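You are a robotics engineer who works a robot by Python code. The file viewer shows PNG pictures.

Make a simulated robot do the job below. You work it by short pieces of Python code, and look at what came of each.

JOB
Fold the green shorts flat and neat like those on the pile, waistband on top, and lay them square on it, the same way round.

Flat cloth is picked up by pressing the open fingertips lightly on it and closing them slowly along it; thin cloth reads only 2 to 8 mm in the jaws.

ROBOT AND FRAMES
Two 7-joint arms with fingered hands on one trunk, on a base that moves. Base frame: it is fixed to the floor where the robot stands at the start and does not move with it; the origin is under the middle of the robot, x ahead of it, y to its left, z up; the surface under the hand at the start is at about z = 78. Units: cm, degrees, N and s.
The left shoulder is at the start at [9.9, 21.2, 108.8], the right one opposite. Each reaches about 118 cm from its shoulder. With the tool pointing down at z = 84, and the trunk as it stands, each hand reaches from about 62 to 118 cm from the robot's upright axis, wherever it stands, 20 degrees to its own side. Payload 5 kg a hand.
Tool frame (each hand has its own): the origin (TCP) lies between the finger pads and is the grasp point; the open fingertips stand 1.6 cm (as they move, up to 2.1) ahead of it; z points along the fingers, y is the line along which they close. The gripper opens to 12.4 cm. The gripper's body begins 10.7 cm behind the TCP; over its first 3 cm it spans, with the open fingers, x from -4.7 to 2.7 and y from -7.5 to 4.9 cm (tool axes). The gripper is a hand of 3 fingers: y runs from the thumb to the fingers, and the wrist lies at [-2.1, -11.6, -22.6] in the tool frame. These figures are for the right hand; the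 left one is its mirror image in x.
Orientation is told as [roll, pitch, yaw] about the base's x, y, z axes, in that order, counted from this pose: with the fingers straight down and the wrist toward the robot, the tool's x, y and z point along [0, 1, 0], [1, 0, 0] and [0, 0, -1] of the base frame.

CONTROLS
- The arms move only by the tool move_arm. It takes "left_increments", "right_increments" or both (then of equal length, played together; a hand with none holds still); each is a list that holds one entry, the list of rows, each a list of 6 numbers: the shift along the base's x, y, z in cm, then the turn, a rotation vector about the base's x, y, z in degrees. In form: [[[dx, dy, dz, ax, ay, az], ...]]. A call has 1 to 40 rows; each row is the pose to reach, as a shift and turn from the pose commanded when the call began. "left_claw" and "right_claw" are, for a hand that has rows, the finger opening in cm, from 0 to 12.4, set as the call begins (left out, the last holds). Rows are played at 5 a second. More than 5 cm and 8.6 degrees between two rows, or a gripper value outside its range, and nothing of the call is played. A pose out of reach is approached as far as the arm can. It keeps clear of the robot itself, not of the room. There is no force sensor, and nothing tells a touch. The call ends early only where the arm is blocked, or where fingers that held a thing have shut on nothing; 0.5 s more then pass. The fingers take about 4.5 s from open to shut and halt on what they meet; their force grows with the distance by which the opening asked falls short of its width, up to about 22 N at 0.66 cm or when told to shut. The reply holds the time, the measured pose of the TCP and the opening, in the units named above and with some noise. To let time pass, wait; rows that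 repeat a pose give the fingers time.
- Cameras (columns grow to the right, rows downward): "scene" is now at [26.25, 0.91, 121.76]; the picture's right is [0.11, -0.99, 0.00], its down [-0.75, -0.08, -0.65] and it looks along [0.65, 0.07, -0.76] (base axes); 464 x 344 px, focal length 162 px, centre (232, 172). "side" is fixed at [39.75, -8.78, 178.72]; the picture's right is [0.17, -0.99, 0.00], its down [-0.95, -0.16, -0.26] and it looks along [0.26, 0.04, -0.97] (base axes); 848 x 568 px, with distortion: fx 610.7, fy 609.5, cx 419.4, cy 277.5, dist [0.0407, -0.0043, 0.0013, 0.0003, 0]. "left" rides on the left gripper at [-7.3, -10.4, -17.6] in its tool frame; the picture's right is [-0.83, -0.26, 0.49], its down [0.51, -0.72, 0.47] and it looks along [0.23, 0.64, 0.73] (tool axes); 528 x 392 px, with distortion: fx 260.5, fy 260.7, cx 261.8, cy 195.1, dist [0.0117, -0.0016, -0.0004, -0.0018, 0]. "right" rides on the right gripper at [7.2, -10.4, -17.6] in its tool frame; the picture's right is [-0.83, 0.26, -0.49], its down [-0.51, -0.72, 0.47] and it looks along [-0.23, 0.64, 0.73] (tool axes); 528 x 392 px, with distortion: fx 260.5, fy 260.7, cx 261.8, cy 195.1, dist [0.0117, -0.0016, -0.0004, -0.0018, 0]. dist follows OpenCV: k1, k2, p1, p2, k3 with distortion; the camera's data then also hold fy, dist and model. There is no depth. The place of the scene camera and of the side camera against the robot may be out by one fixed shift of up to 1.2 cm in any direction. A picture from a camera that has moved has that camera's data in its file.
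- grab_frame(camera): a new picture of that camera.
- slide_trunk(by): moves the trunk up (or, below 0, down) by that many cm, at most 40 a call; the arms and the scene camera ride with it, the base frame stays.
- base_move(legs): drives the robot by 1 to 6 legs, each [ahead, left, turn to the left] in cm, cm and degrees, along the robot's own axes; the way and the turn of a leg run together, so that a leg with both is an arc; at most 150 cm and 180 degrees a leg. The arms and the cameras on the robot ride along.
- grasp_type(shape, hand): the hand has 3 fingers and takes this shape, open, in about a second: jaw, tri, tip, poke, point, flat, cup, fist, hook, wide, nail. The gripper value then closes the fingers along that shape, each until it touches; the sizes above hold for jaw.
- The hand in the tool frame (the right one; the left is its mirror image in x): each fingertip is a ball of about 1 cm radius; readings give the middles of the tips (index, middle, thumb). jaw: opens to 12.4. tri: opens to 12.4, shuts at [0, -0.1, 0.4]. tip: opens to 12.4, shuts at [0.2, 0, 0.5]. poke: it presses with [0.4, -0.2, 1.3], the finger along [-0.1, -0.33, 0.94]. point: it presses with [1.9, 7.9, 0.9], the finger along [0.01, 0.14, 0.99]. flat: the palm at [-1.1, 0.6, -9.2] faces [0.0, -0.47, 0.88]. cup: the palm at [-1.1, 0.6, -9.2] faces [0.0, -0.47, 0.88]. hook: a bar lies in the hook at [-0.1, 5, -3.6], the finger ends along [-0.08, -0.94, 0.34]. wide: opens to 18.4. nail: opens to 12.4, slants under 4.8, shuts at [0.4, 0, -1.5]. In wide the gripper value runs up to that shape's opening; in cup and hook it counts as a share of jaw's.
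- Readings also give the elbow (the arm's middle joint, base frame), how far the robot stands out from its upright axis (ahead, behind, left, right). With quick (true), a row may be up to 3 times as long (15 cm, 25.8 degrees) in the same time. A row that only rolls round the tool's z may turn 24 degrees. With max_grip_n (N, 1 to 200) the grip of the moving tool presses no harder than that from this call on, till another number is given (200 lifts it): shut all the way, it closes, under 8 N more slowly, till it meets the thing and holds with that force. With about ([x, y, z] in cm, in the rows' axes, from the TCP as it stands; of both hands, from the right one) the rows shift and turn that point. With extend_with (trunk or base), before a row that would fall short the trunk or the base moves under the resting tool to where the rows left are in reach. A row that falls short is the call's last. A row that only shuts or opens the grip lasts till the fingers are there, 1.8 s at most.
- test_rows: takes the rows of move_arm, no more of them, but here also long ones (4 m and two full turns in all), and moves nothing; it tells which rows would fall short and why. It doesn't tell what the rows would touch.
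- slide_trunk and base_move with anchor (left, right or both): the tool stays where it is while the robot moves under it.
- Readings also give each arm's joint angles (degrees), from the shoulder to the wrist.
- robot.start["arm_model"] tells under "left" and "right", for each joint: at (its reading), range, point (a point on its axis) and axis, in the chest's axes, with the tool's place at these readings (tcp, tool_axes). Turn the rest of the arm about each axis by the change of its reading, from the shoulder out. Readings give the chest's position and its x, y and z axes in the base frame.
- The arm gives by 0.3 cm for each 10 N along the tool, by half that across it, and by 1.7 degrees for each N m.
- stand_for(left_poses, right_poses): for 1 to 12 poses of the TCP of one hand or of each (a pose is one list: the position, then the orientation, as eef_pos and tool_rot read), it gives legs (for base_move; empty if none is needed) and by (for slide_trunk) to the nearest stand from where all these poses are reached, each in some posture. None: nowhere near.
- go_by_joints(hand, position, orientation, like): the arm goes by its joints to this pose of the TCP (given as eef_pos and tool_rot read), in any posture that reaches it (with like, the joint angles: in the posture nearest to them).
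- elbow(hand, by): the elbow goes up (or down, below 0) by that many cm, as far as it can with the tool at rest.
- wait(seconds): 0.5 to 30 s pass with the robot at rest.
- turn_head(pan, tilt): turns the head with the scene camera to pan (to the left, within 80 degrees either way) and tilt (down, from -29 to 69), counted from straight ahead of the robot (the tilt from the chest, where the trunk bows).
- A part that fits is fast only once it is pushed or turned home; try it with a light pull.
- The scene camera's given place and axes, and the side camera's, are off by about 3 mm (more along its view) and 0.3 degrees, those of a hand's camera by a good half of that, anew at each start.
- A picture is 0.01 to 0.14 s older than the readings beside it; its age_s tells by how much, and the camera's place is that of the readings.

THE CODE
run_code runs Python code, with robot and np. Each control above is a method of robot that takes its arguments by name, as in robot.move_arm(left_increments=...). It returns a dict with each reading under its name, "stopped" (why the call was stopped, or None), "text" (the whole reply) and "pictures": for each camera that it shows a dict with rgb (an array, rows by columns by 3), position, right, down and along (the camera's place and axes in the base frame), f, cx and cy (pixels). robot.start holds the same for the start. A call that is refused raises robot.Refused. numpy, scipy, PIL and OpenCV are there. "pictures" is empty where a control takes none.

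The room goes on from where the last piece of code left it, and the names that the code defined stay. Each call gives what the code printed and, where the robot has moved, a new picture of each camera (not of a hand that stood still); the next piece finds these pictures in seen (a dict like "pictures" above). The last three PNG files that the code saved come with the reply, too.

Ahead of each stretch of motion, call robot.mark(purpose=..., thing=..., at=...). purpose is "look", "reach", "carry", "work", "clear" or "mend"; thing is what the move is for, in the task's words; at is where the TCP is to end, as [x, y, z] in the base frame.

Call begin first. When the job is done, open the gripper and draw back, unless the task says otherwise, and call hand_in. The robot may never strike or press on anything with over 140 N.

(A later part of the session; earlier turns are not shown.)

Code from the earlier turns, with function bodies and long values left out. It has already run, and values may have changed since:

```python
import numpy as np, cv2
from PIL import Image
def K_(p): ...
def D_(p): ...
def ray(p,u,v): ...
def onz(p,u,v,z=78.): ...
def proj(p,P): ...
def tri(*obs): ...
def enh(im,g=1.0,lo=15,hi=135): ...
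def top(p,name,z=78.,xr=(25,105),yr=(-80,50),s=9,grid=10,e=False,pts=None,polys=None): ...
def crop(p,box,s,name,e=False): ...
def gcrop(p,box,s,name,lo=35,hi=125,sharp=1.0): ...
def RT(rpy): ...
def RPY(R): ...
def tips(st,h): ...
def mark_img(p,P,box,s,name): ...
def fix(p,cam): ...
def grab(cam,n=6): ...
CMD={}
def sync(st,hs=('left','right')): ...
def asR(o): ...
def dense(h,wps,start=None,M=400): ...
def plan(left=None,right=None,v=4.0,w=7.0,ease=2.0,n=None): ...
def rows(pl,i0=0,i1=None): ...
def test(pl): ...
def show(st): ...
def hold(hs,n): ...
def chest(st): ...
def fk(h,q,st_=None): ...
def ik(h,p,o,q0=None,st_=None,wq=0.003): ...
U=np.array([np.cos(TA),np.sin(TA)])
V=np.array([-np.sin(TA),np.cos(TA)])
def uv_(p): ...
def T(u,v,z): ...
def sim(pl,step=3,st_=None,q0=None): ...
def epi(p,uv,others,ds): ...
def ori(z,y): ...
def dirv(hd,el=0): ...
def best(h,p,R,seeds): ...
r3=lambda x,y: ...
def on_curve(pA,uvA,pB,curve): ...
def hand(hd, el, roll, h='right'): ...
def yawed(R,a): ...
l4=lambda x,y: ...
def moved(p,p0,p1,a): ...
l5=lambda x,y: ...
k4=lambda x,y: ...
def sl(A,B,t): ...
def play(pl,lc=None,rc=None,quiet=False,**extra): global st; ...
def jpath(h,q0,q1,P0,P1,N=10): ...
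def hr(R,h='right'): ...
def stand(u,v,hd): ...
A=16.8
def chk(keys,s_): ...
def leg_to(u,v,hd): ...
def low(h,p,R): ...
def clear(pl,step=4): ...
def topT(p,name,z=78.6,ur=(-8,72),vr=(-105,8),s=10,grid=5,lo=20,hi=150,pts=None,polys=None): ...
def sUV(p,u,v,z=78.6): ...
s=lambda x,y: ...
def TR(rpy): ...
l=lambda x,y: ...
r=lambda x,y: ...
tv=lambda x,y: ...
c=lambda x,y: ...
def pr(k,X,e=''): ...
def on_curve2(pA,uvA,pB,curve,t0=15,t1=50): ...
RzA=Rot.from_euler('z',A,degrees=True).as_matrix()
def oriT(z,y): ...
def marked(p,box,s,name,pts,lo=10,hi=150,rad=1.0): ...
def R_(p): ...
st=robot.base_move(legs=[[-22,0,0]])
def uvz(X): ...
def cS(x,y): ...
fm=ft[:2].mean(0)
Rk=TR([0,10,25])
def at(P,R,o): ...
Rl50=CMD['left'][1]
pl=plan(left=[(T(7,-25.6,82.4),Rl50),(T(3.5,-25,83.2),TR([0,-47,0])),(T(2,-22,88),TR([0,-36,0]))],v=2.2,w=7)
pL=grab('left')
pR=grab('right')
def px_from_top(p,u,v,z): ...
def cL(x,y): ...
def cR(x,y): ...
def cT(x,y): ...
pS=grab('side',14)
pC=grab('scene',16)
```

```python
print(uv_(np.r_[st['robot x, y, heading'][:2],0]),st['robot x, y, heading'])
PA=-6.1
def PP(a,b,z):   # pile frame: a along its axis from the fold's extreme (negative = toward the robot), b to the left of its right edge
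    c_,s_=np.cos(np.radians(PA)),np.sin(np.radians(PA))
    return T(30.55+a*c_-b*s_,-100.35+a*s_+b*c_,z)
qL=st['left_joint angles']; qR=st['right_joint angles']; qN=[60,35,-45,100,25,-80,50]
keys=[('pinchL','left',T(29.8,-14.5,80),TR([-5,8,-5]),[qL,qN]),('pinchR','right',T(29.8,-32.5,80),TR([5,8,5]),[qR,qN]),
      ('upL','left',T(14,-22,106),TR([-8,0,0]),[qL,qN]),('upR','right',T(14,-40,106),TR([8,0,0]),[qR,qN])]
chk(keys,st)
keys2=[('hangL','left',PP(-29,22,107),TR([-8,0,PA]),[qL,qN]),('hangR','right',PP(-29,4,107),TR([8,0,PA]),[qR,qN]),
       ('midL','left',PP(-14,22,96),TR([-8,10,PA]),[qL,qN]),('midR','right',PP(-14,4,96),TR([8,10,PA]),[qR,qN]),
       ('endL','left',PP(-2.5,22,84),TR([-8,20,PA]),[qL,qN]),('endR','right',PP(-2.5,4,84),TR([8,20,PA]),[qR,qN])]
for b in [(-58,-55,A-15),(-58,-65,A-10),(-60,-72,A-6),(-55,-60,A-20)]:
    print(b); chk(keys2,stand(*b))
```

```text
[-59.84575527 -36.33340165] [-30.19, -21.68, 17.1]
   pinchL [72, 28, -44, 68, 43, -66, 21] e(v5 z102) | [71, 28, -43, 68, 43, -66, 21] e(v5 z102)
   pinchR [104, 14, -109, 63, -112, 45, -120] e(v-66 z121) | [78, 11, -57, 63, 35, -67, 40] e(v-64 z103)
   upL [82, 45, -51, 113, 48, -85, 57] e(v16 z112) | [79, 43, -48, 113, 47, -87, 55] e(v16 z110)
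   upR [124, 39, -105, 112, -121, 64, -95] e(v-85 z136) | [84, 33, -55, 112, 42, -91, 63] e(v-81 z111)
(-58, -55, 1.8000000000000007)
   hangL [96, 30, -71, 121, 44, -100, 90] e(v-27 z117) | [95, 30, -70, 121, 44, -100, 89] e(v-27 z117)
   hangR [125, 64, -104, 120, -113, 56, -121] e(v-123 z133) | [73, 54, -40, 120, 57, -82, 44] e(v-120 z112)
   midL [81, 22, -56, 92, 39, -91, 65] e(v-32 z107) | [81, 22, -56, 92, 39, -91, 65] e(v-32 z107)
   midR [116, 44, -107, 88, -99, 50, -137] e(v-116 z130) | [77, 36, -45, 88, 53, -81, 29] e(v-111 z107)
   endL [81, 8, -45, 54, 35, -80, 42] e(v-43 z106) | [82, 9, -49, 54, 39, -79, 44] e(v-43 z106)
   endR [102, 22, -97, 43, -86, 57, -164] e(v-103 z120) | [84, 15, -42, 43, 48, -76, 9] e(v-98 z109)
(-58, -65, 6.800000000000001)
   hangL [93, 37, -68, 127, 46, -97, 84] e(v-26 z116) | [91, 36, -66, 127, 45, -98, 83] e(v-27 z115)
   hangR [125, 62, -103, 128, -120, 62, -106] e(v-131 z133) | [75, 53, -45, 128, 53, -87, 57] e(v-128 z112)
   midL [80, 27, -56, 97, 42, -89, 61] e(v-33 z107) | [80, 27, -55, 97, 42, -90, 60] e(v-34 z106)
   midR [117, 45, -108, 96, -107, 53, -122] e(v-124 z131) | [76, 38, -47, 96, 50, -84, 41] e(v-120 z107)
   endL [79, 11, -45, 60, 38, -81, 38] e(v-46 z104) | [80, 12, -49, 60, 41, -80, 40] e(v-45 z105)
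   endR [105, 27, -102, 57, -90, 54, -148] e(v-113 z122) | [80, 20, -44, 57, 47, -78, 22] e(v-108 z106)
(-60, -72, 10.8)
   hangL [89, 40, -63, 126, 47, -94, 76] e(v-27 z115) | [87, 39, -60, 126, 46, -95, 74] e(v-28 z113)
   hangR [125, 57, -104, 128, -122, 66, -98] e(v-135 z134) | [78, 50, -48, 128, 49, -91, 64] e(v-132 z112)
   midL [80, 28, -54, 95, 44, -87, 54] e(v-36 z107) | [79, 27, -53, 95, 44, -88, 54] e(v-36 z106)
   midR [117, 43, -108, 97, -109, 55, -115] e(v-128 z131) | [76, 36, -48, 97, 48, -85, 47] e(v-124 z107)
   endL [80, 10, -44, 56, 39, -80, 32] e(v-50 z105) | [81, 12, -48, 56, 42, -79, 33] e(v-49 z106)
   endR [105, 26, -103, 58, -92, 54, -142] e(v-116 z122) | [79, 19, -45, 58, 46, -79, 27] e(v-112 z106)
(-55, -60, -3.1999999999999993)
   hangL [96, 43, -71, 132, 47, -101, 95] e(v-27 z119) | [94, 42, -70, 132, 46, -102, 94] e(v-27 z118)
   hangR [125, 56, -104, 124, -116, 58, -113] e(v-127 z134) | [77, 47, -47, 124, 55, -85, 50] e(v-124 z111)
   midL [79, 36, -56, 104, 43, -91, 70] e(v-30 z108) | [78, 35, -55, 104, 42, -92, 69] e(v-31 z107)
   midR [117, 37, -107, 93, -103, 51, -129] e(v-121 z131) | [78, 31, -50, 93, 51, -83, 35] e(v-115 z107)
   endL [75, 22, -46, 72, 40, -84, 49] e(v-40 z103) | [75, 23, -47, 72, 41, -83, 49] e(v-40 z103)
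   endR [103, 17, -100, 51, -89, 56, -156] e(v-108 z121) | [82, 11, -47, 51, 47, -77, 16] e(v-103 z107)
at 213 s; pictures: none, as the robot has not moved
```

```python
q,e,er,J=ik('right',CMD['right'][0],CMD['right'][1],qR); print([uvz(j) for j in J])
L1=np.linalg.norm(J[3]-J[1]); L2=np.linalg.norm(J[5]-J[3]); print(L1,L2)
def worst(h,P,R,s_):
    S=fk(h,qR,s_)[2][1]; W=low(h,P,R)[1]; d=np.linalg.norm(W-S); ax=(W-S)/d
    a=(L1**2-L2**2+d*d)/(2*d); rr=np.sqrt(max(L1**2-a*a,0)); Cc=S+a*ax
    V3=np.r_[V,0]; vv=V3-ax*(V3@ax)
    return d,uv_(Cc)[1]-rr*np.linalg.norm(vv)
for b in [(-60,-36,A-20),(-60,-36,A-30),(-60,-42,A-25),(-64,-40,A-25),(-64,-45,A-20),(-62,-50,A),(-62,-48,A-10),(-58,-36,A-35),(-66,-40,A-30)]:
    s_=stand(*b); print(np.round(b[:2]),round(b[2]-A),' '.join('%s d%.0f v%.0f'%((nm,)+worst(h,P,R,s_)) for nm,h,P,R,_ in keys2))
for b in [(-62,-38,A-28),(-64,-44,A-20)]:
    print(b); chk(keys2,stand(*b))
```

```text
[[-54.0, -49.3, 128.7], [-54.0, -57.7, 128.7], [-44.2, -68.1, 129.7], [-18.7, -90.2, 130.8], [-9.5, -79.7, 126.5], [3.2, -54.0, 117.7], [5.5, -53.0, 112.8]]
47.981008069270594 44.30659087786897
[-60 -36] -20 hangL d65 v-66 hangR d65 v-105 midL d80 v-63 midR d82 v-98 endL d95 v-46 endR d99 v-80
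[-60 -36] -30 hangL d61 v-68 hangR d69 v-104 midL d76 v-67 midR d86 v-94 endL d91 v-54 endR d102 v-80
[-60 -42] -25 hangL d58 v-73 hangR d63 v-110 midL d74 v-71 midR d81 v-102 endL d90 v-59 endR d98 v-83
[-64 -40] -25 hangL d63 v-71 hangR d68 v-107 midL d79 v-68 midR d86 v-97 endL d94 v-49 endR d102 v-82
[-64 -45] -20 hangL d61 v-75 hangR d64 v-113 midL d77 v-71 midR d82 v-103 endL d93 v-51 endR d99 v-85
[-62 -50] 0 hangL d63 v-77 hangR d53 v-119 midL d81 v-70 midR d71 v-113 endL d97 v-52 endR d88 v-99
[-62 -48] -10 hangL d61 v-76 hangR d57 v-117 midL d78 v-72 midR d75 v-110 endL d94 v-51 endR d92 v-86
[-58 -36] -35 hangL d58 v-69 hangR d69 v-103 midL d73 v-69 midR d86 v-93 endL d88 v-60 endR d102 v-80
[-66 -40] -30 hangL d62 v-73 hangR d71 v-106 midL d78 v-69 midR d90 v-91 endL d94 v-50 endR d106 v-82
(-62, -38, -11.2)
   hangL [95, 25, -68, 105, 39, -102, 89] e(v-27 z116) | [95, 26, -68, 105, 39, -101, 90] e(v-27 z117)
   hangR [122, 49, -102, 93, -93, 47, -152] e(v-105 z133) | [80, 39, -40, 93, 61, -80, 17] e(v-100 z110)
   midL [83, 17, -50, 76, 32, -90, 64] e(v-32 z108) | [84, 18, -52, 76, 33, -89, 65] e(v-32 z108)
   midR [106, 24, -89, 52, -90, 57, -172] e(v-95 z124) | [88, 16, -41, 51, 53, -76, 0] e(v-90 z112)
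   endL [94, -2, -30, 15, 23, -66, 36] e(v-47 z116) | [95, -1, -42, 15, 35, -65, 38] e(v-47 z117)
   endR no(6.4,13.2) | no(6.1,9.8)
(-64, -44, -3.1999999999999993)
   hangL [93, 22, -66, 105, 39, -100, 84] e(v-27 z115) | [94, 23, -67, 105, 39, -99, 84] e(v-27 z115)
   hangR [124, 56, -105, 101, -100, 49, -141] e(v-112 z134) | [77, 46, -38, 101, 59, -80, 26] e(v-107 z111)
   midL [85, 14, -54, 74, 35, -87, 61] e(v-33 z109) | [85, 13, -53, 74, 34, -87, 60] e(v-33 z108)
   midR [111, 34, -99, 63, -88, 53, -161] e(v-102 z127) | [84, 25, -41, 63, 53, -78, 10] e(v-97 z110)
   endL no(0.9,1.4) | no(0.9,1.4)
   endR no(4.4,9.2) | no(4.0,6.6)
at 213 s; pictures: none, as the robot has not moved
```

```python
keys2=[('hangL','left',PP(-28,22,107),TR([-7,8,PA]),[qL]),('hangR','right',PP(-28,4,107),TR([7,8,PA]),[qR,qN]),
       ('midL','left',PP(-14,22,96),TR([-7,10,PA]),[qL]),('midR','right',PP(-14,4,96),TR([7,10,PA]),[qR,qN]),
       ('endL','left',PP(-3,22,84),TR([-7,14,PA]),[qL]),('endR','right',PP(-3,4,84),TR([7,14,PA]),[qR,qN])]
out=[]
for u in range(-62,-43,2):
  for v in range(-64,-29,2):
    for hd in range(-40,6,5):
        s_=stand(u,v,A+hd); w=[worst(h,P,R,s_) for nm,h,P,R,_ in keys2]
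        if max(w[4][0],w[5][0])<=87 and min(w[0][0],w[1][0])>=42: out.append((min(w[1][1],w[3][1],w[5][1]),u,v,hd,[round(x[0]) for x in w]))
out.sort(reverse=True)
for o in out[:14]: print(np.round(o[0],1),o[1:])
for o in out[:1]+out[6:7]:
    print(o[1:4]); chk(keys2,stand(o[1],o[2],A+o[3]))
```

```text
-99.7 (-44, -30, -15, [66, 59, 76, 71, 87, 84])
-99.9 (-44, -30, -20, [64, 61, 74, 73, 85, 85])
-101.4 (-44, -32, -10, [66, 57, 76, 69, 87, 81])
-101.7 (-44, -32, -25, [61, 61, 70, 73, 82, 86])
-101.8 (-44, -32, -15, [64, 58, 74, 70, 85, 83])
-101.9 (-44, -32, -20, [62, 59, 72, 71, 83, 84])
-102.0 (-46, -32, -15, [65, 59, 75, 71, 87, 84])
-102.0 (-46, -32, -20, [63, 60, 73, 73, 85, 86])
-103.4 (-44, -34, -30, [57, 61, 67, 74, 78, 87])
-103.4 (-44, -34, -10, [64, 55, 74, 67, 86, 80])
-103.7 (-46, -34, -10, [65, 56, 75, 69, 87, 82])
-103.7 (-44, -34, -25, [59, 59, 69, 72, 80, 85])
-103.8 (-46, -34, -25, [60, 61, 70, 73, 82, 87])
-103.8 (-44, -34, -15, [62, 56, 72, 69, 84, 82])
(-44, -30, -15)
   hangL [105, -2, -80, 98, 53, -102, 104] e(v-29 z123)
   hangR [124, 86, -100, 109, -90, 62, -163] e(v-100 z129) | [53, 81, -22, 109, 84, -71, 16] e(v-99 z123)
   midL [86, -4, -67, 79, 32, -96, 79] e(v-29 z109)
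   midR [114, 68, -103, 88, -88, 51, -166] e(v-99 z129) | [64, 57, -30, 88, 68, -77, 8] e(v-95 z110)
   endL [83, -11, -61, 49, 29, -77, 64] e(v-33 z108)
   endR no(0.7,2.7) | [73, 39, -33, 58, 58, -73, -5] e(v-88 z106)
(-46, -32, -15)
   hangL [104, 1, -80, 99, 53, -102, 102] e(v-28 z122)
   hangR [124, 84, -100, 109, -91, 61, -160] e(v-102 z130) | [54, 75, -20, 109, 79, -76, 19] e(v-101 z119)
   midL [86, -2, -65, 80, 32, -95, 77] e(v-29 z108)
   midR [115, 65, -104, 88, -89, 51, -164] e(v-101 z129) | [67, 55, -32, 87, 66, -78, 10] e(v-97 z110)
   endL [83, -9, -58, 50, 28, -77, 61] e(v-34 z107)
   endR no(0.6,2.1) | [74, 36, -34, 57, 57, -73, -4] e(v-89 z106)
at 213 s; pictures: none, as the robot has not moved
```

```python
RpL=TR([-5,8,-4]); RpR=TR([5,8,4])
Ppre=T(29.8,-35,93)
qg,e,er,J=ik('right',Ppre,RpR,qN); print(qg.round(),e,er,uvz(J[3]))
for t_ in np.linspace(0,1,9):
    q=np.array(qR)*(1-t_)+qg*t_; a,B,J=fk('right',q)
    print(round(t_,2),uvz(a),'z',(RzA.T@B[:,2]).round(2),'y',(RzA.T@B[:,1]).round(2),'cam',uvz(low('right',a,B)[0]),'elb',uvz(J[3]))
b=(-51,-43,A-14); s_=stand(*b); print(' '.join('%s d%.0f v%.0f'%((nm,)+worst(h,P,R,s_)) for nm,h,P,R,_ in keys2)); chk(keys2,s_)
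```

```text
[ 83.  14. -52.  72.  37. -80.  40.] 0.0009192853315213665 0.0027581631392498184 [-12.1, -66.6, 107.0]
0.0 [9.0, -48.9, 93.5] z [-0.16 -0.08 -0.98] y [ 0.89  0.42 -0.17] cam [-0.6, -45.4, 112.6] elb [-17.8, -88.2, 136.5]
0.12 [9.7, -32.9, 100.0] z [-0.32  0.56 -0.76] y [ 0.95  0.19 -0.25] cam [5.4, -39.1, 120.3] elb [-15.3, -85.6, 133.8]
0.25 [13.9, -22.2, 111.7] z [-0.23  0.96 -0.17] y [ 0.84  0.11 -0.53] cam [12.8, -38.2, 126.3] elb [-13.2, -82.9, 130.6]
0.38 [21.9, -19.6, 123.2] z [0.13 0.89 0.44] y [ 0.57  0.3  -0.77] cam [19.5, -40.8, 126.8] elb [-11.6, -80.1, 127.0]
0.5 [31.6, -24.0, 128.7] z [0.61 0.42 0.68] y [ 0.3   0.67 -0.68] cam [23.1, -42.7, 121.9] elb [-10.6, -77.4, 123.2]
0.62 [39.4, -31.4, 125.4] z [ 0.92 -0.14  0.36] y [ 0.25  0.93 -0.27] cam [22.7, -41.0, 115.3] elb [-10.1, -74.7, 119.3]
0.75 [41.9, -37.0, 114.9] z [ 0.85 -0.43 -0.29] y [0.49 0.86 0.17] cam [20.5, -36.3, 111.6] elb [-10.2, -71.9, 115.2]
0.88 [38.2, -38.1, 102.4] z [ 0.42 -0.31 -0.85] y [0.84 0.48 0.24] cam [19.6, -31.7, 111.6] elb [-10.9, -69.2, 111.1]
1.0 [29.8, -35.0, 93.0] z [-0.14  0.08 -0.99] y [ 0.99  0.07 -0.14] cam [21.7, -29.9, 112.4] elb [-12.1, -66.6, 107.0]
hangL d59 v-72 hangR d55 v-113 midL d71 v-71 midR d69 v-110 endL d84 v-65 endR d83 v-102
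   hangL [103, 14, -78, 109, 54, -101, 98] e(v-28 z121)
   hangR [125, 76, -102, 116, -98, 61, -143] e(v-113 z131) | [67, 67, -32, 115, 72, -81, 32] e(v-111 z116)
   midL [84, 9, -62, 88, 35, -95, 72] e(v-30 z107)
   midR [117, 58, -107, 92, -96, 50, -148] e(v-110 z130) | [70, 49, -38, 92, 60, -79, 21] e(v-105 z109)
   endL [80, 0, -53, 59, 28, -80, 55] e(v-37 z104)
   endR [103, 40, -100, 61, -88, 48, -164] e(v-102 z122) | [75, 32, -38, 61, 53, -73, 7] e(v-96 z105)
at 213 s; pictures: none, as the robot has not moved
```

```python
keys2=[('hangL','left',PP(-28,22,107),TR([-6,5,PA]),[qN]),('hangR','right',PP(-28,4,107),TR([6,5,PA]),[qR]),
       ('midL','left',PP(-14,22,96),TR([-6,8,PA]),[qN]),('midR','right',PP(-14,4,96),TR([6,8,PA]),[qR]),
       ('endL','left',PP(-3,22,84),TR([-6,12,PA]),[qN]),('endR','right',PP(-3,4,84),TR([6,12,PA]),[qR])]
for b in [(-48,-37,-10),(-46,-38,-8),(-48,-40,-8),(-50,-40,-12),(-46,-36,-12),(-45,-40,-4)]:
    s_=stand(b[0],b[1],A+b[2]); print(b,' '.join('%s d%.0f v%.0f'%((nm,)+worst(h,P,R,s_)) for nm,h,P,R,_ in keys2)); chk(keys2,s_)
pC=grab('scene',8)
for px in [(445,219),(391,125)]: print(uvz(onz(pC,*px,z=78)))
for px in [(335,262),(352,318)]: print('floor/wall',uvz(onz(pC,*px,z=0)))
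Image.fromarray(pC['rgb']).resize((464*3,344*3),Image.BICUBIC).save('c.png')
```

```text
(-48, -37, -10) hangL d63 v-64 hangR d54 v-107 midL d74 v-65 midR d68 v-106 endL d86 v-59 endR d81 v-100
   hangL [105, 2, -82, 103, 52, -101, 101] e(v-28 z123)
   hangR [124, 89, -100, 117, -98, 60, -152] e(v-107 z129)
   midL [87, -1, -69, 82, 33, -93, 76] e(v-29 z109)
   midR [117, 70, -107, 95, -96, 49, -154] e(v-106 z129)
   endL [84, -9, -64, 51, 31, -75, 61] e(v-35 z108)
   endR [103, 52, -101, 66, -88, 45, -167] e(v-100 z123)
(-46, -38, -8) hangL d62 v-65 hangR d52 v-107 midL d73 v-66 midR d65 v-107 endL d85 v-61 endR d78 v-102
   hangL [107, 0, -83, 105, 53, -101, 103] e(v-28 z124)
   hangR [123, 94, -98, 121, -99, 61, -151] e(v-107 z128)
   midL [87, -2, -71, 85, 34, -94, 78] e(v-29 z109)
   midR [118, 75, -107, 100, -99, 49, -152] e(v-107 z129)
   endL [83, -9, -66, 56, 31, -77, 62] e(v-34 z107)
   endR [105, 57, -104, 73, -90, 43, -162] e(v-102 z124)
(-48, -40, -8) hangL d61 v-67 hangR d52 v-110 midL d73 v-67 midR d65 v-109 endL d85 v-62 endR d79 v-103
   hangL [105, 3, -82, 106, 52, -101, 100] e(v-28 z123)
   hangR [124, 91, -99, 121, -101, 61, -147] e(v-110 z129)
   midL [87, 0, -69, 85, 34, -94, 75] e(v-29 z109)
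   midR [118, 72, -107, 99, -100, 49, -149] e(v-109 z129)
   endL [83, -7, -64, 55, 31, -77, 60] e(v-35 z107)
   endR [105, 54, -104, 72, -90, 44, -161] e(v-103 z124)
(-50, -40, -12) hangL d61 v-68 hangR d54 v-110 midL d73 v-68 midR d68 v-108 endL d85 v-62 endR d82 v-101
   hangL [105, 8, -81, 106, 52, -101, 99] e(v-28 z123)
   hangR [125, 82, -101, 117, -100, 59, -146] e(v-110 z130)
   midL [86, 4, -66, 85, 33, -94, 74] e(v-30 z108)
   midR [117, 64, -107, 94, -98, 48, -150] e(v-108 z130)
   endL [83, -4, -60, 55, 30, -77, 59] e(v-36 z107)
   endR [104, 46, -101, 64, -89, 45, -165] e(v-101 z122)
(-46, -36, -12) hangL d62 v-63 hangR d54 v-106 midL d73 v-64 midR d67 v-105 endL d85 v-60 endR d80 v-99
   hangL [107, 2, -83, 104, 53, -101, 104] e(v-29 z124)
   hangR [124, 89, -100, 117, -97, 60, -153] e(v-106 z129)
   midL [87, 0, -70, 85, 34, -95, 79] e(v-29 z109)
   midR [117, 70, -107, 95, -96, 48, -155] e(v-105 z129)
   endL [83, -7, -63, 56, 29, -78, 63] e(v-34 z107)
   endR [103, 52, -101, 68, -88, 45, -167] e(v-99 z123)
(-45, -40, -4) hangL d61 v-66 hangR d49 v-109 midL d72 v-67 midR d62 v-109 endL d84 v-62 endR d75 v-105
   hangL [107, -2, -84, 107, 54, -100, 103] e(v-28 z124)
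   hangR [122, 101, -96, 125, -100, 63, -149] e(v-109 z127)
   midL [88, -4, -73, 86, 35, -94, 78] e(v-29 z109)
   midR [117, 82, -106, 105, -102, 50, -148] e(v-109 z129)
   endL [83, -10, -68, 58, 31, -78, 62] e(v-34 z107)
   endR [107, 64, -107, 80, -93, 42, -157] e(v-105 z125)
[-0.7, -122.4, 78.0]
[70.9, -136.5, 78.0]
floor/wall [-1.8, -113.8, 0.0]
floor/wall [-34.6, -114.9, 0.0]
at 213 s; pictures: c.png
```

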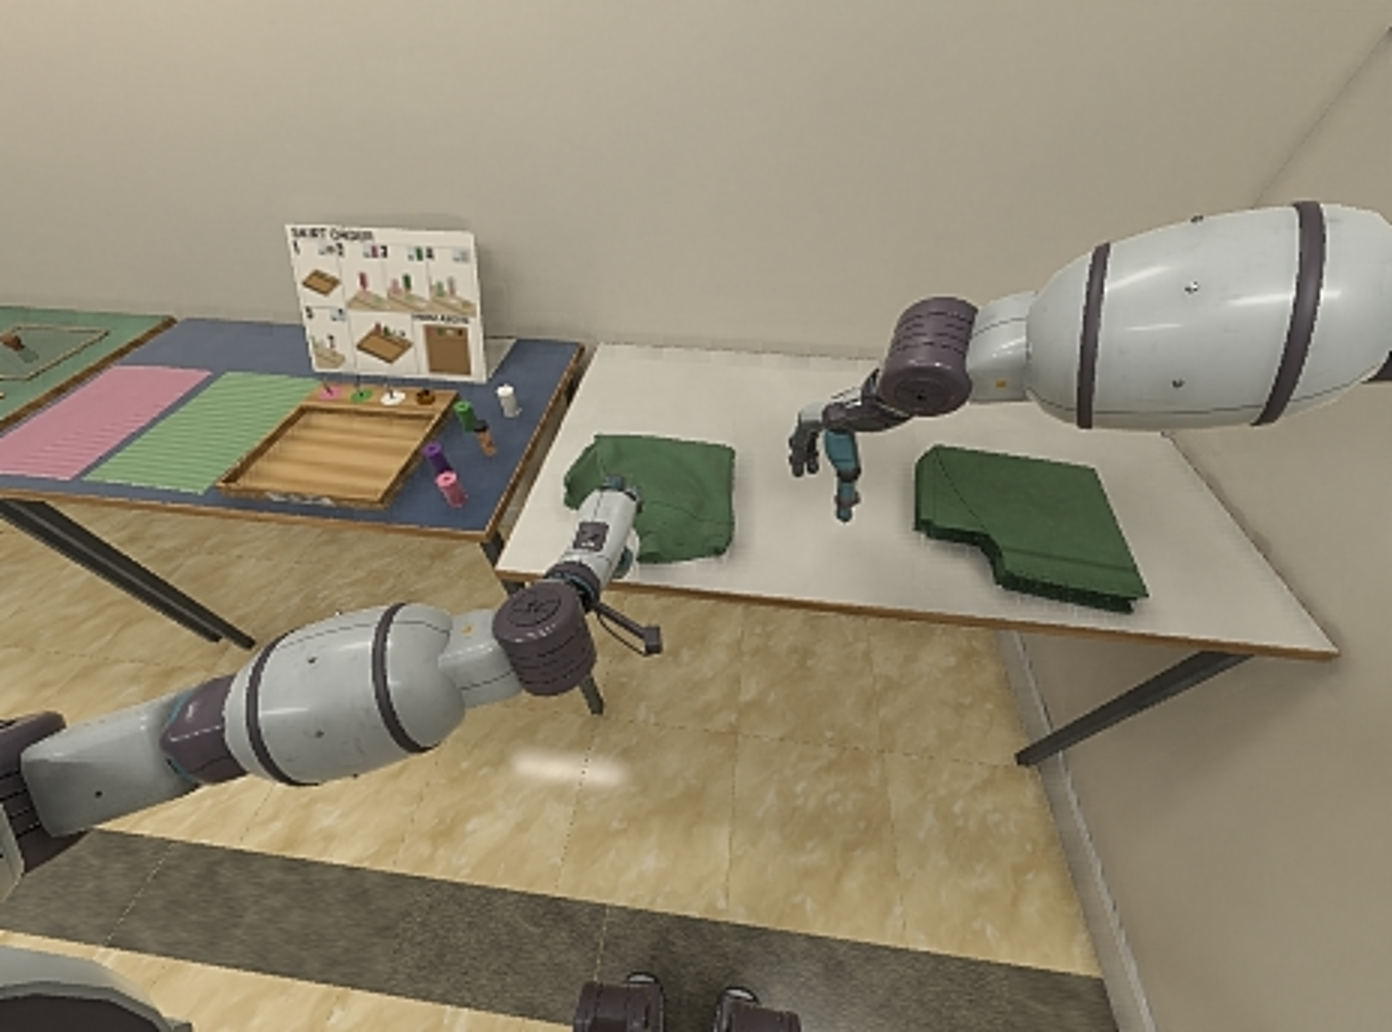

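```python
print(st['left_finger_gap'],st['left_fingertips'])
RpL=TR([-5,7.5,-4]); RpR=TR([5,7.5,4])
oT=np.array([0,-4.15,0.35])     # thumb tip in the tool frame at opening 6
PL=at(T(25.8,-14.4,80.1),RpL,oT); PR=at(T(25.5,-32.5,80.4),RpR,oT)
for P,R,sx in((PL,RpL,-1),(PR,RpR,1)): print(uvz(P),[uvz(P+R@np.array(o)) for o in([.85*sx,4.1,.47],[-1.5*sx,4.1,.47])])
up=np.array([0,0,1.])
pl=plan(left=[(T(14,-18,91),TR([-3,-14,-2])),(PL+6*up-1.5*np.r_[U,0],RpL),(PL+2.6*up,RpL)],right=[(T(21,-40,92),TR([3,9,14])),(PR+6*up-1.5*np.r_[V,0],RpR),(PR+2.6*up,RpR)],v=3.2,w=7)
test(pl); sim(pl,4); clear(pl,3)
print(uvz(low('left',PL,RpL)[0]),uvz(low('right',PR,RpR)[0]))
```

```text
4.84 [[-0.85, 3.37, 0.55], [1.63, 3.41, 0.53], [-0.02, -3.6, 0.25]]
[30.0, -14.7, 79.9] [[33.9, -15.8, 79.0], [34.0, -13.5, 78.8]]
[29.7, -32.2, 80.2] [[33.6, -31.1, 79.3], [33.7, -33.4, 79.1]]
13 rows: every row is in reach
left fingertips at the last pose, as now bent (base frame): [[52.9, 24.9, 81.6], [52.3, 27.2, 81.4], [46.0, 24.2, 82.7]]
right fingertips at the last pose, as now bent (base frame): [[59.0, 10.8, 81.7], [59.8, 8.6, 81.5], [49.0, 6.1, 83.2]]
left 0 [25. 10. 88.] [ -0. -35.  17.] q [ 46.  51. -59. 131. -24. -69.  78.] err 0.0 0.0 elb [-27.  38. 100.] wr [  3.   6. 100.]
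left 4 [33. 16. 91.] [ -2. -18.  15.] q [ 61.  51. -55. 120.  14. -66.  64.] err 0.0 0.0 elb [-20.  40. 105.] wr [ 15.  14. 109.]
left 8 [44. 22. 89.] [-4. -1. 14.] q [ 74.  42. -55.  93.  42. -65.  41.] err 0.0 0.0 elb [-10.  38. 107.] wr [ 31.  23. 111.]
left 12 [50. 25. 83.] [-5.  8. 13.] q [ 78.  33. -57.  71.  50. -63.  28.] err 0.0 0.0 elb [ -4.  33. 107.] wr [ 40.  27. 106.]
right 0 [ 40. -13.  93.] [ 0. 10. 41.] q [ 118.   46. -111.  110. -113.   53. -131.] err 0.0 0.0 elb [ 25. -61. 131.] wr [ 36. -20. 118.]
right 4 [47. -4. 92.] [ 2.  9. 33.] q [ 112.   34. -104.   93. -113.   55. -127.] err 0.0 0.0 elb [ 28. -51. 127.] wr [ 42. -11. 116.]
right 8 [53.  4. 89.] [ 4.  8. 25.] q [ 107.   23. -101.   76. -113.   54. -123.] err 0.0 0.0 elb [ 29. -42. 124.] wr [ 47.  -3. 113.]
right 12 [54.  8. 83.] [ 5.  8. 21.] q [ 102.   16. -102.   66. -117.   51. -120.] err 0.0 0.0 elb [ 29. -36. 120.] wr [ 48.   1. 106.]
left [0 cam v-29 z97 wr v-20 u-20 z100] [3 cam v-26 z103 wr v-16 u-10 z107] [6 cam v-23 z107 wr v-13 u3 z111] [9 cam v-20 z106 wr v-10 u16 z110] [12 cam v-20 z102 wr v-10 u22 z106]
right [0 cam v-45 z113 wr v-54 u4 z118] [3 cam v-39 z112 wr v-48 u10 z117] [6 cam v-34 z111 wr v-43 u16 z115] [9 cam v-30 z107 wr v-40 u21 z112] [12 cam v-27 z102 wr v-37 u21 z106]
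[21.6, -19.7, 99.3] [21.3, -27.2, 99.6]
at 213 s; pictures: scene, side
```

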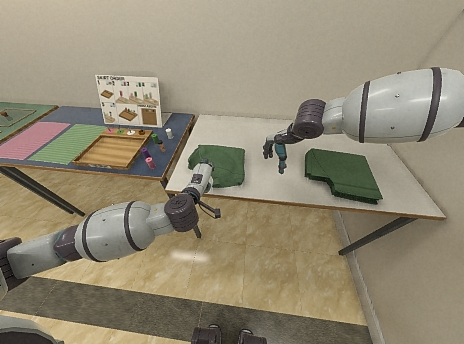

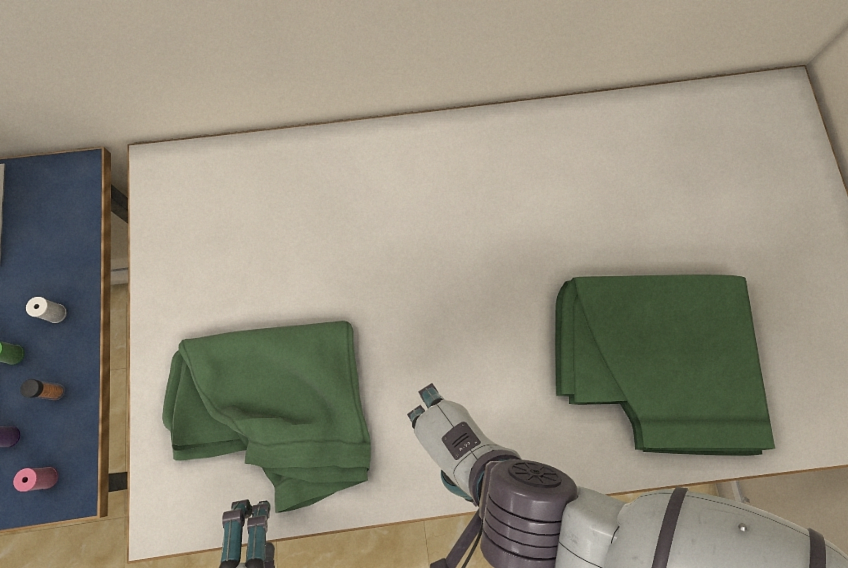

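```python
robot.mark(purpose='reach',thing='fold edge of the folded green shorts',at=PR.tolist())
play(pl,lc=6.0,rc=6.0)
pS=grab('side'); pL=grab('left'); pR=grab('right')
for h in ('left','right'): print(st[h+'_fingertips'],[uvz(x) for x in tips(st,h)])
marked(pL,(60,100,460,392),2.5,'a.png',tips(st,'left'),lo=5,hi=150)
marked(pR,(60,100,460,392),2.5,'b.png',tips(st,'right'),lo=5,hi=150)
marked(pS,(130,250,400,530),3.5,'c.png',np.r_[tips(st,'left'),tips(st,'right')],lo=20,hi=170)
```

```text
["left joints allow a turn about the tool's z of: [70.0, -90.0]", "right joints allow a turn about the tool's z of: [80.0, -30.0]"]
t 216.1 stopped: None
left [49.43, 25.0, 82.56] [-5.2, 7.6, 12.7] gap 5.84 q [79.5, 33.7, -59.3, 70.5, 51.8, -61.9, 29.3] elb [-3.61, 33.48, 107.59]
right [54.29, 8.13, 82.8] [5.0, 7.5, 20.7] gap 5.96 q [111.0, 13.0, -118.7, 65.5, -106.0, 42.2, -114.5] elb [29.02, -33.9, 125.7]
[[-0.84, 3.89, 0.55], [1.61, 3.88, 0.54], [-0.01, -4.11, 0.28]] [[33.6, -15.8, 81.6], [33.7, -13.4, 81.4], [25.8, -14.4, 82.8]]
[[0.79, 4.07, 0.46], [-1.53, 3.97, 0.54], [0.02, -4.12, 0.43]] [[33.6, -31.1, 81.9], [33.6, -33.4, 81.6], [25.5, -32.4, 82.9]]
at 216 s; pictures: scene, right, left, side, a.png, b.png, c.png
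```

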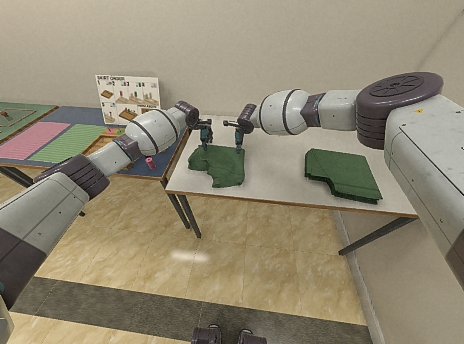

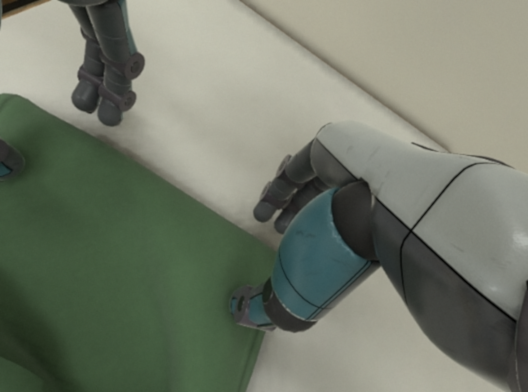

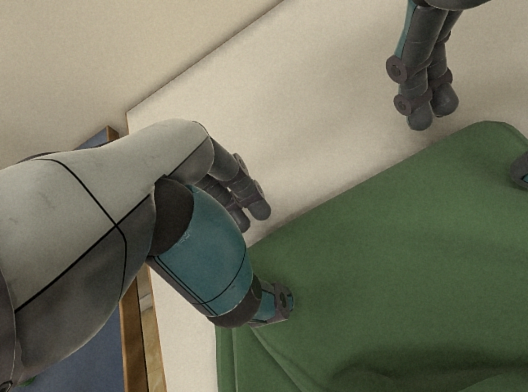

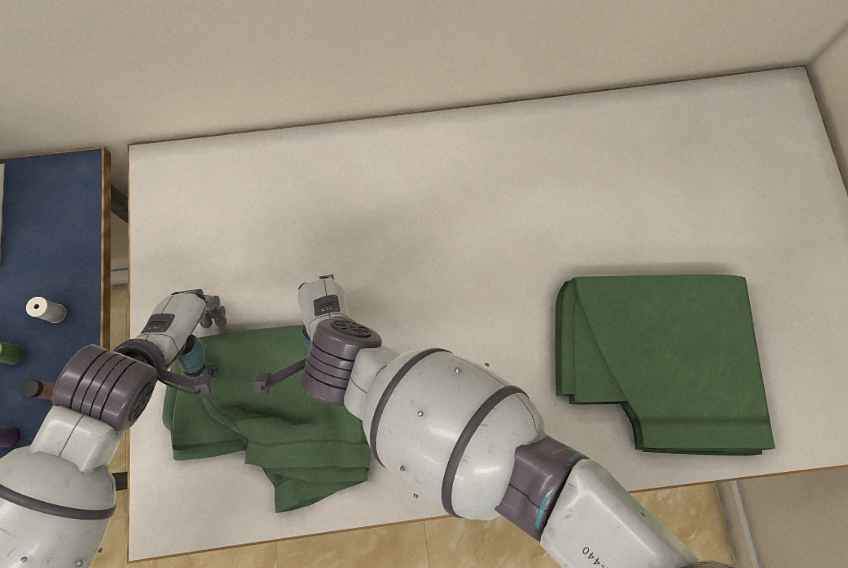

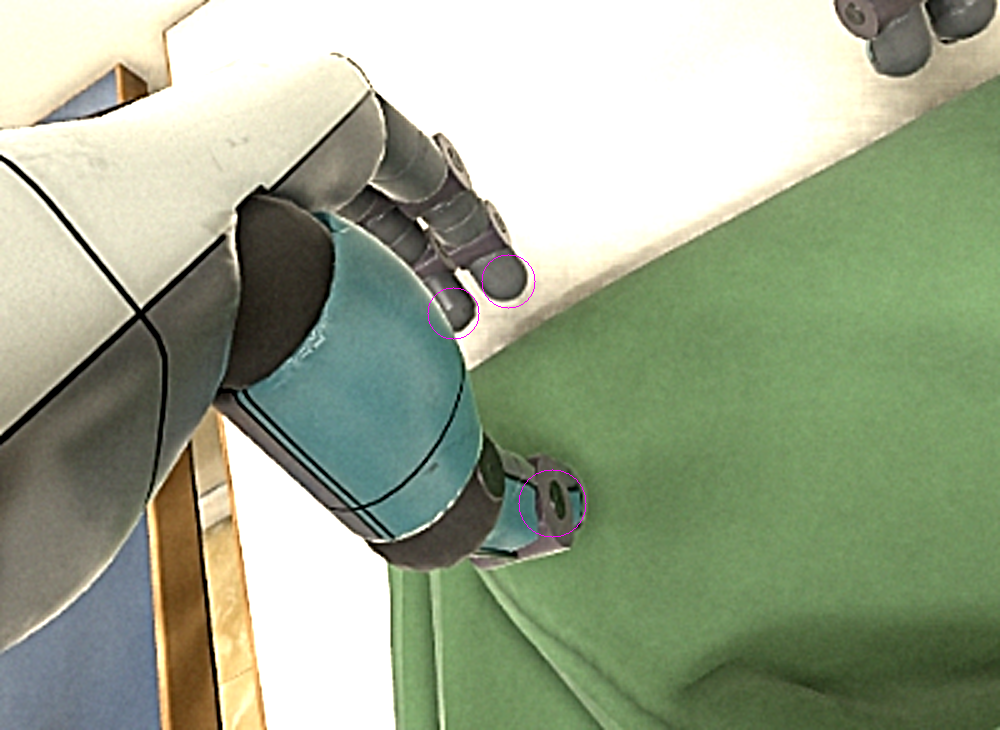

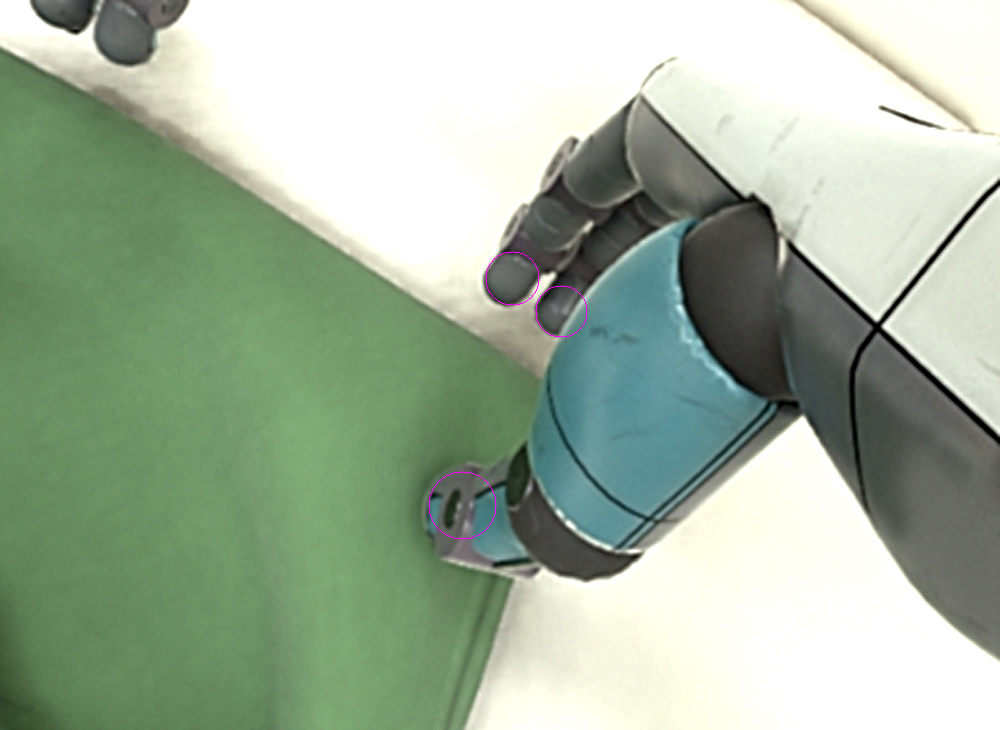

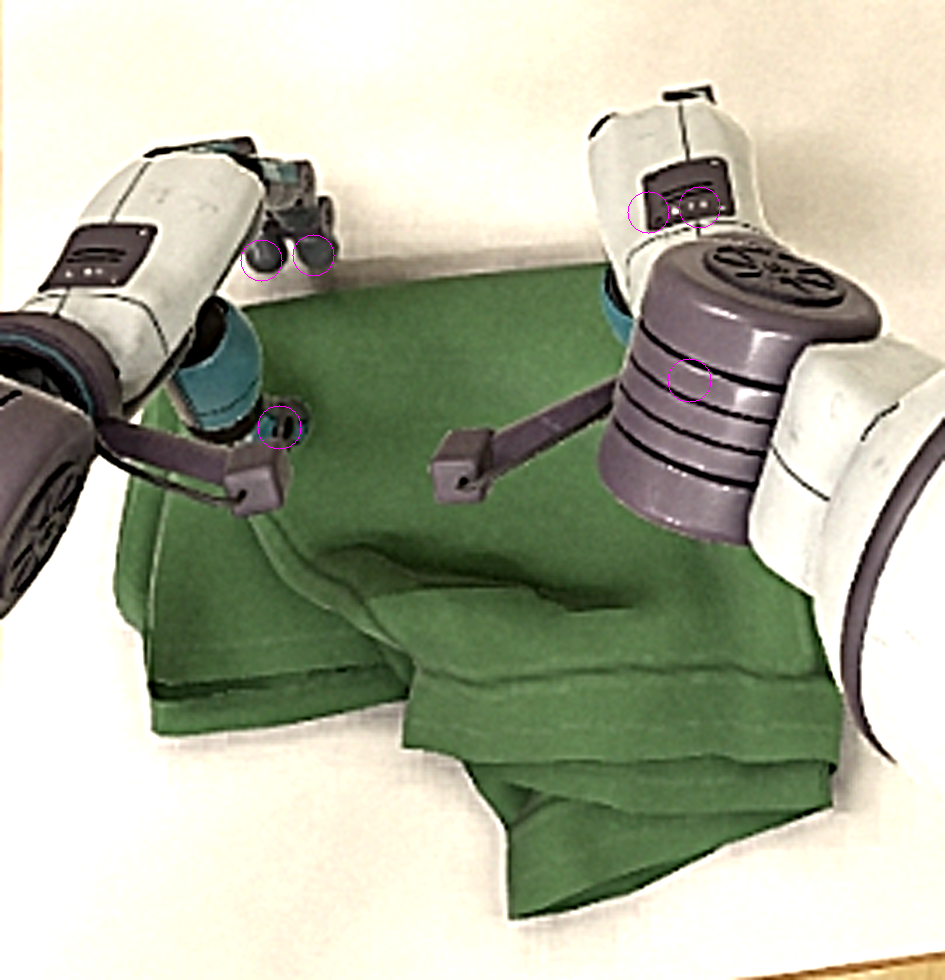

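```python
U3=np.r_[U,0]; V3=np.r_[V,0]
PL2=PL+0.2*U3+0.05*up; PR2=PR+0.1*U3
pl=plan(left=[(PL2,RpL)],right=[(PR2,RpR)],n=5)
play(pl)
pS=grab('side'); pL=grab('left'); pR=grab('right')
for h in ('left','right'): print(st[h+'_fingertips'],[uvz(x) for x in tips(st,h)],'dz',round(st[h+'_eef_pos'][2]-CMD[h][0][2],2))
gcrop(pL,(180,60,528,392),3,'a.png',lo=5,hi=150)
gcrop(pR,(0,60,348,392),3,'b.png',lo=5,hi=150)
marked(pS,(130,250,400,530),3.5,'c.png',np.r_[tips(st,'left'),tips(st,'right')],lo=20,hi=170)
```

```text
["left joints allow a turn about the tool's z of: [70.0, -90.0]", "right joints allow a turn about the tool's z of: [70.0, -30.0]"]
t 217.6 stopped: None
left [49.67, 25.06, 80.06] [-5.1, 7.4, 12.8] gap 5.88 q [79.0, 33.0, -60.6, 68.3, 51.7, -59.3, 29.0] elb [-3.4, 32.99, 107.02]
right [54.41, 8.13, 80.24] [5.0, 7.4, 20.7] gap 5.96 q [109.0, 12.2, -119.0, 63.3, -106.8, 40.9, -114.6] elb [28.8, -33.29, 124.0]
[[-0.84, 3.89, 0.55], [1.61, 3.88, 0.54], [-0.01, -4.11, 0.28]] [[33.8, -15.8, 79.1], [34.0, -13.4, 78.9], [26.0, -14.4, 80.3]] dz 0.11
[[0.79, 4.07, 0.46], [-1.53, 3.97, 0.54], [0.02, -4.12, 0.43]] [[33.7, -31.2, 79.3], [33.7, -33.5, 79.1], [25.6, -32.5, 80.3]] dz 0.04
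at 218 s; pictures: scene, right, left, side, a.png, b.png, c.png
```

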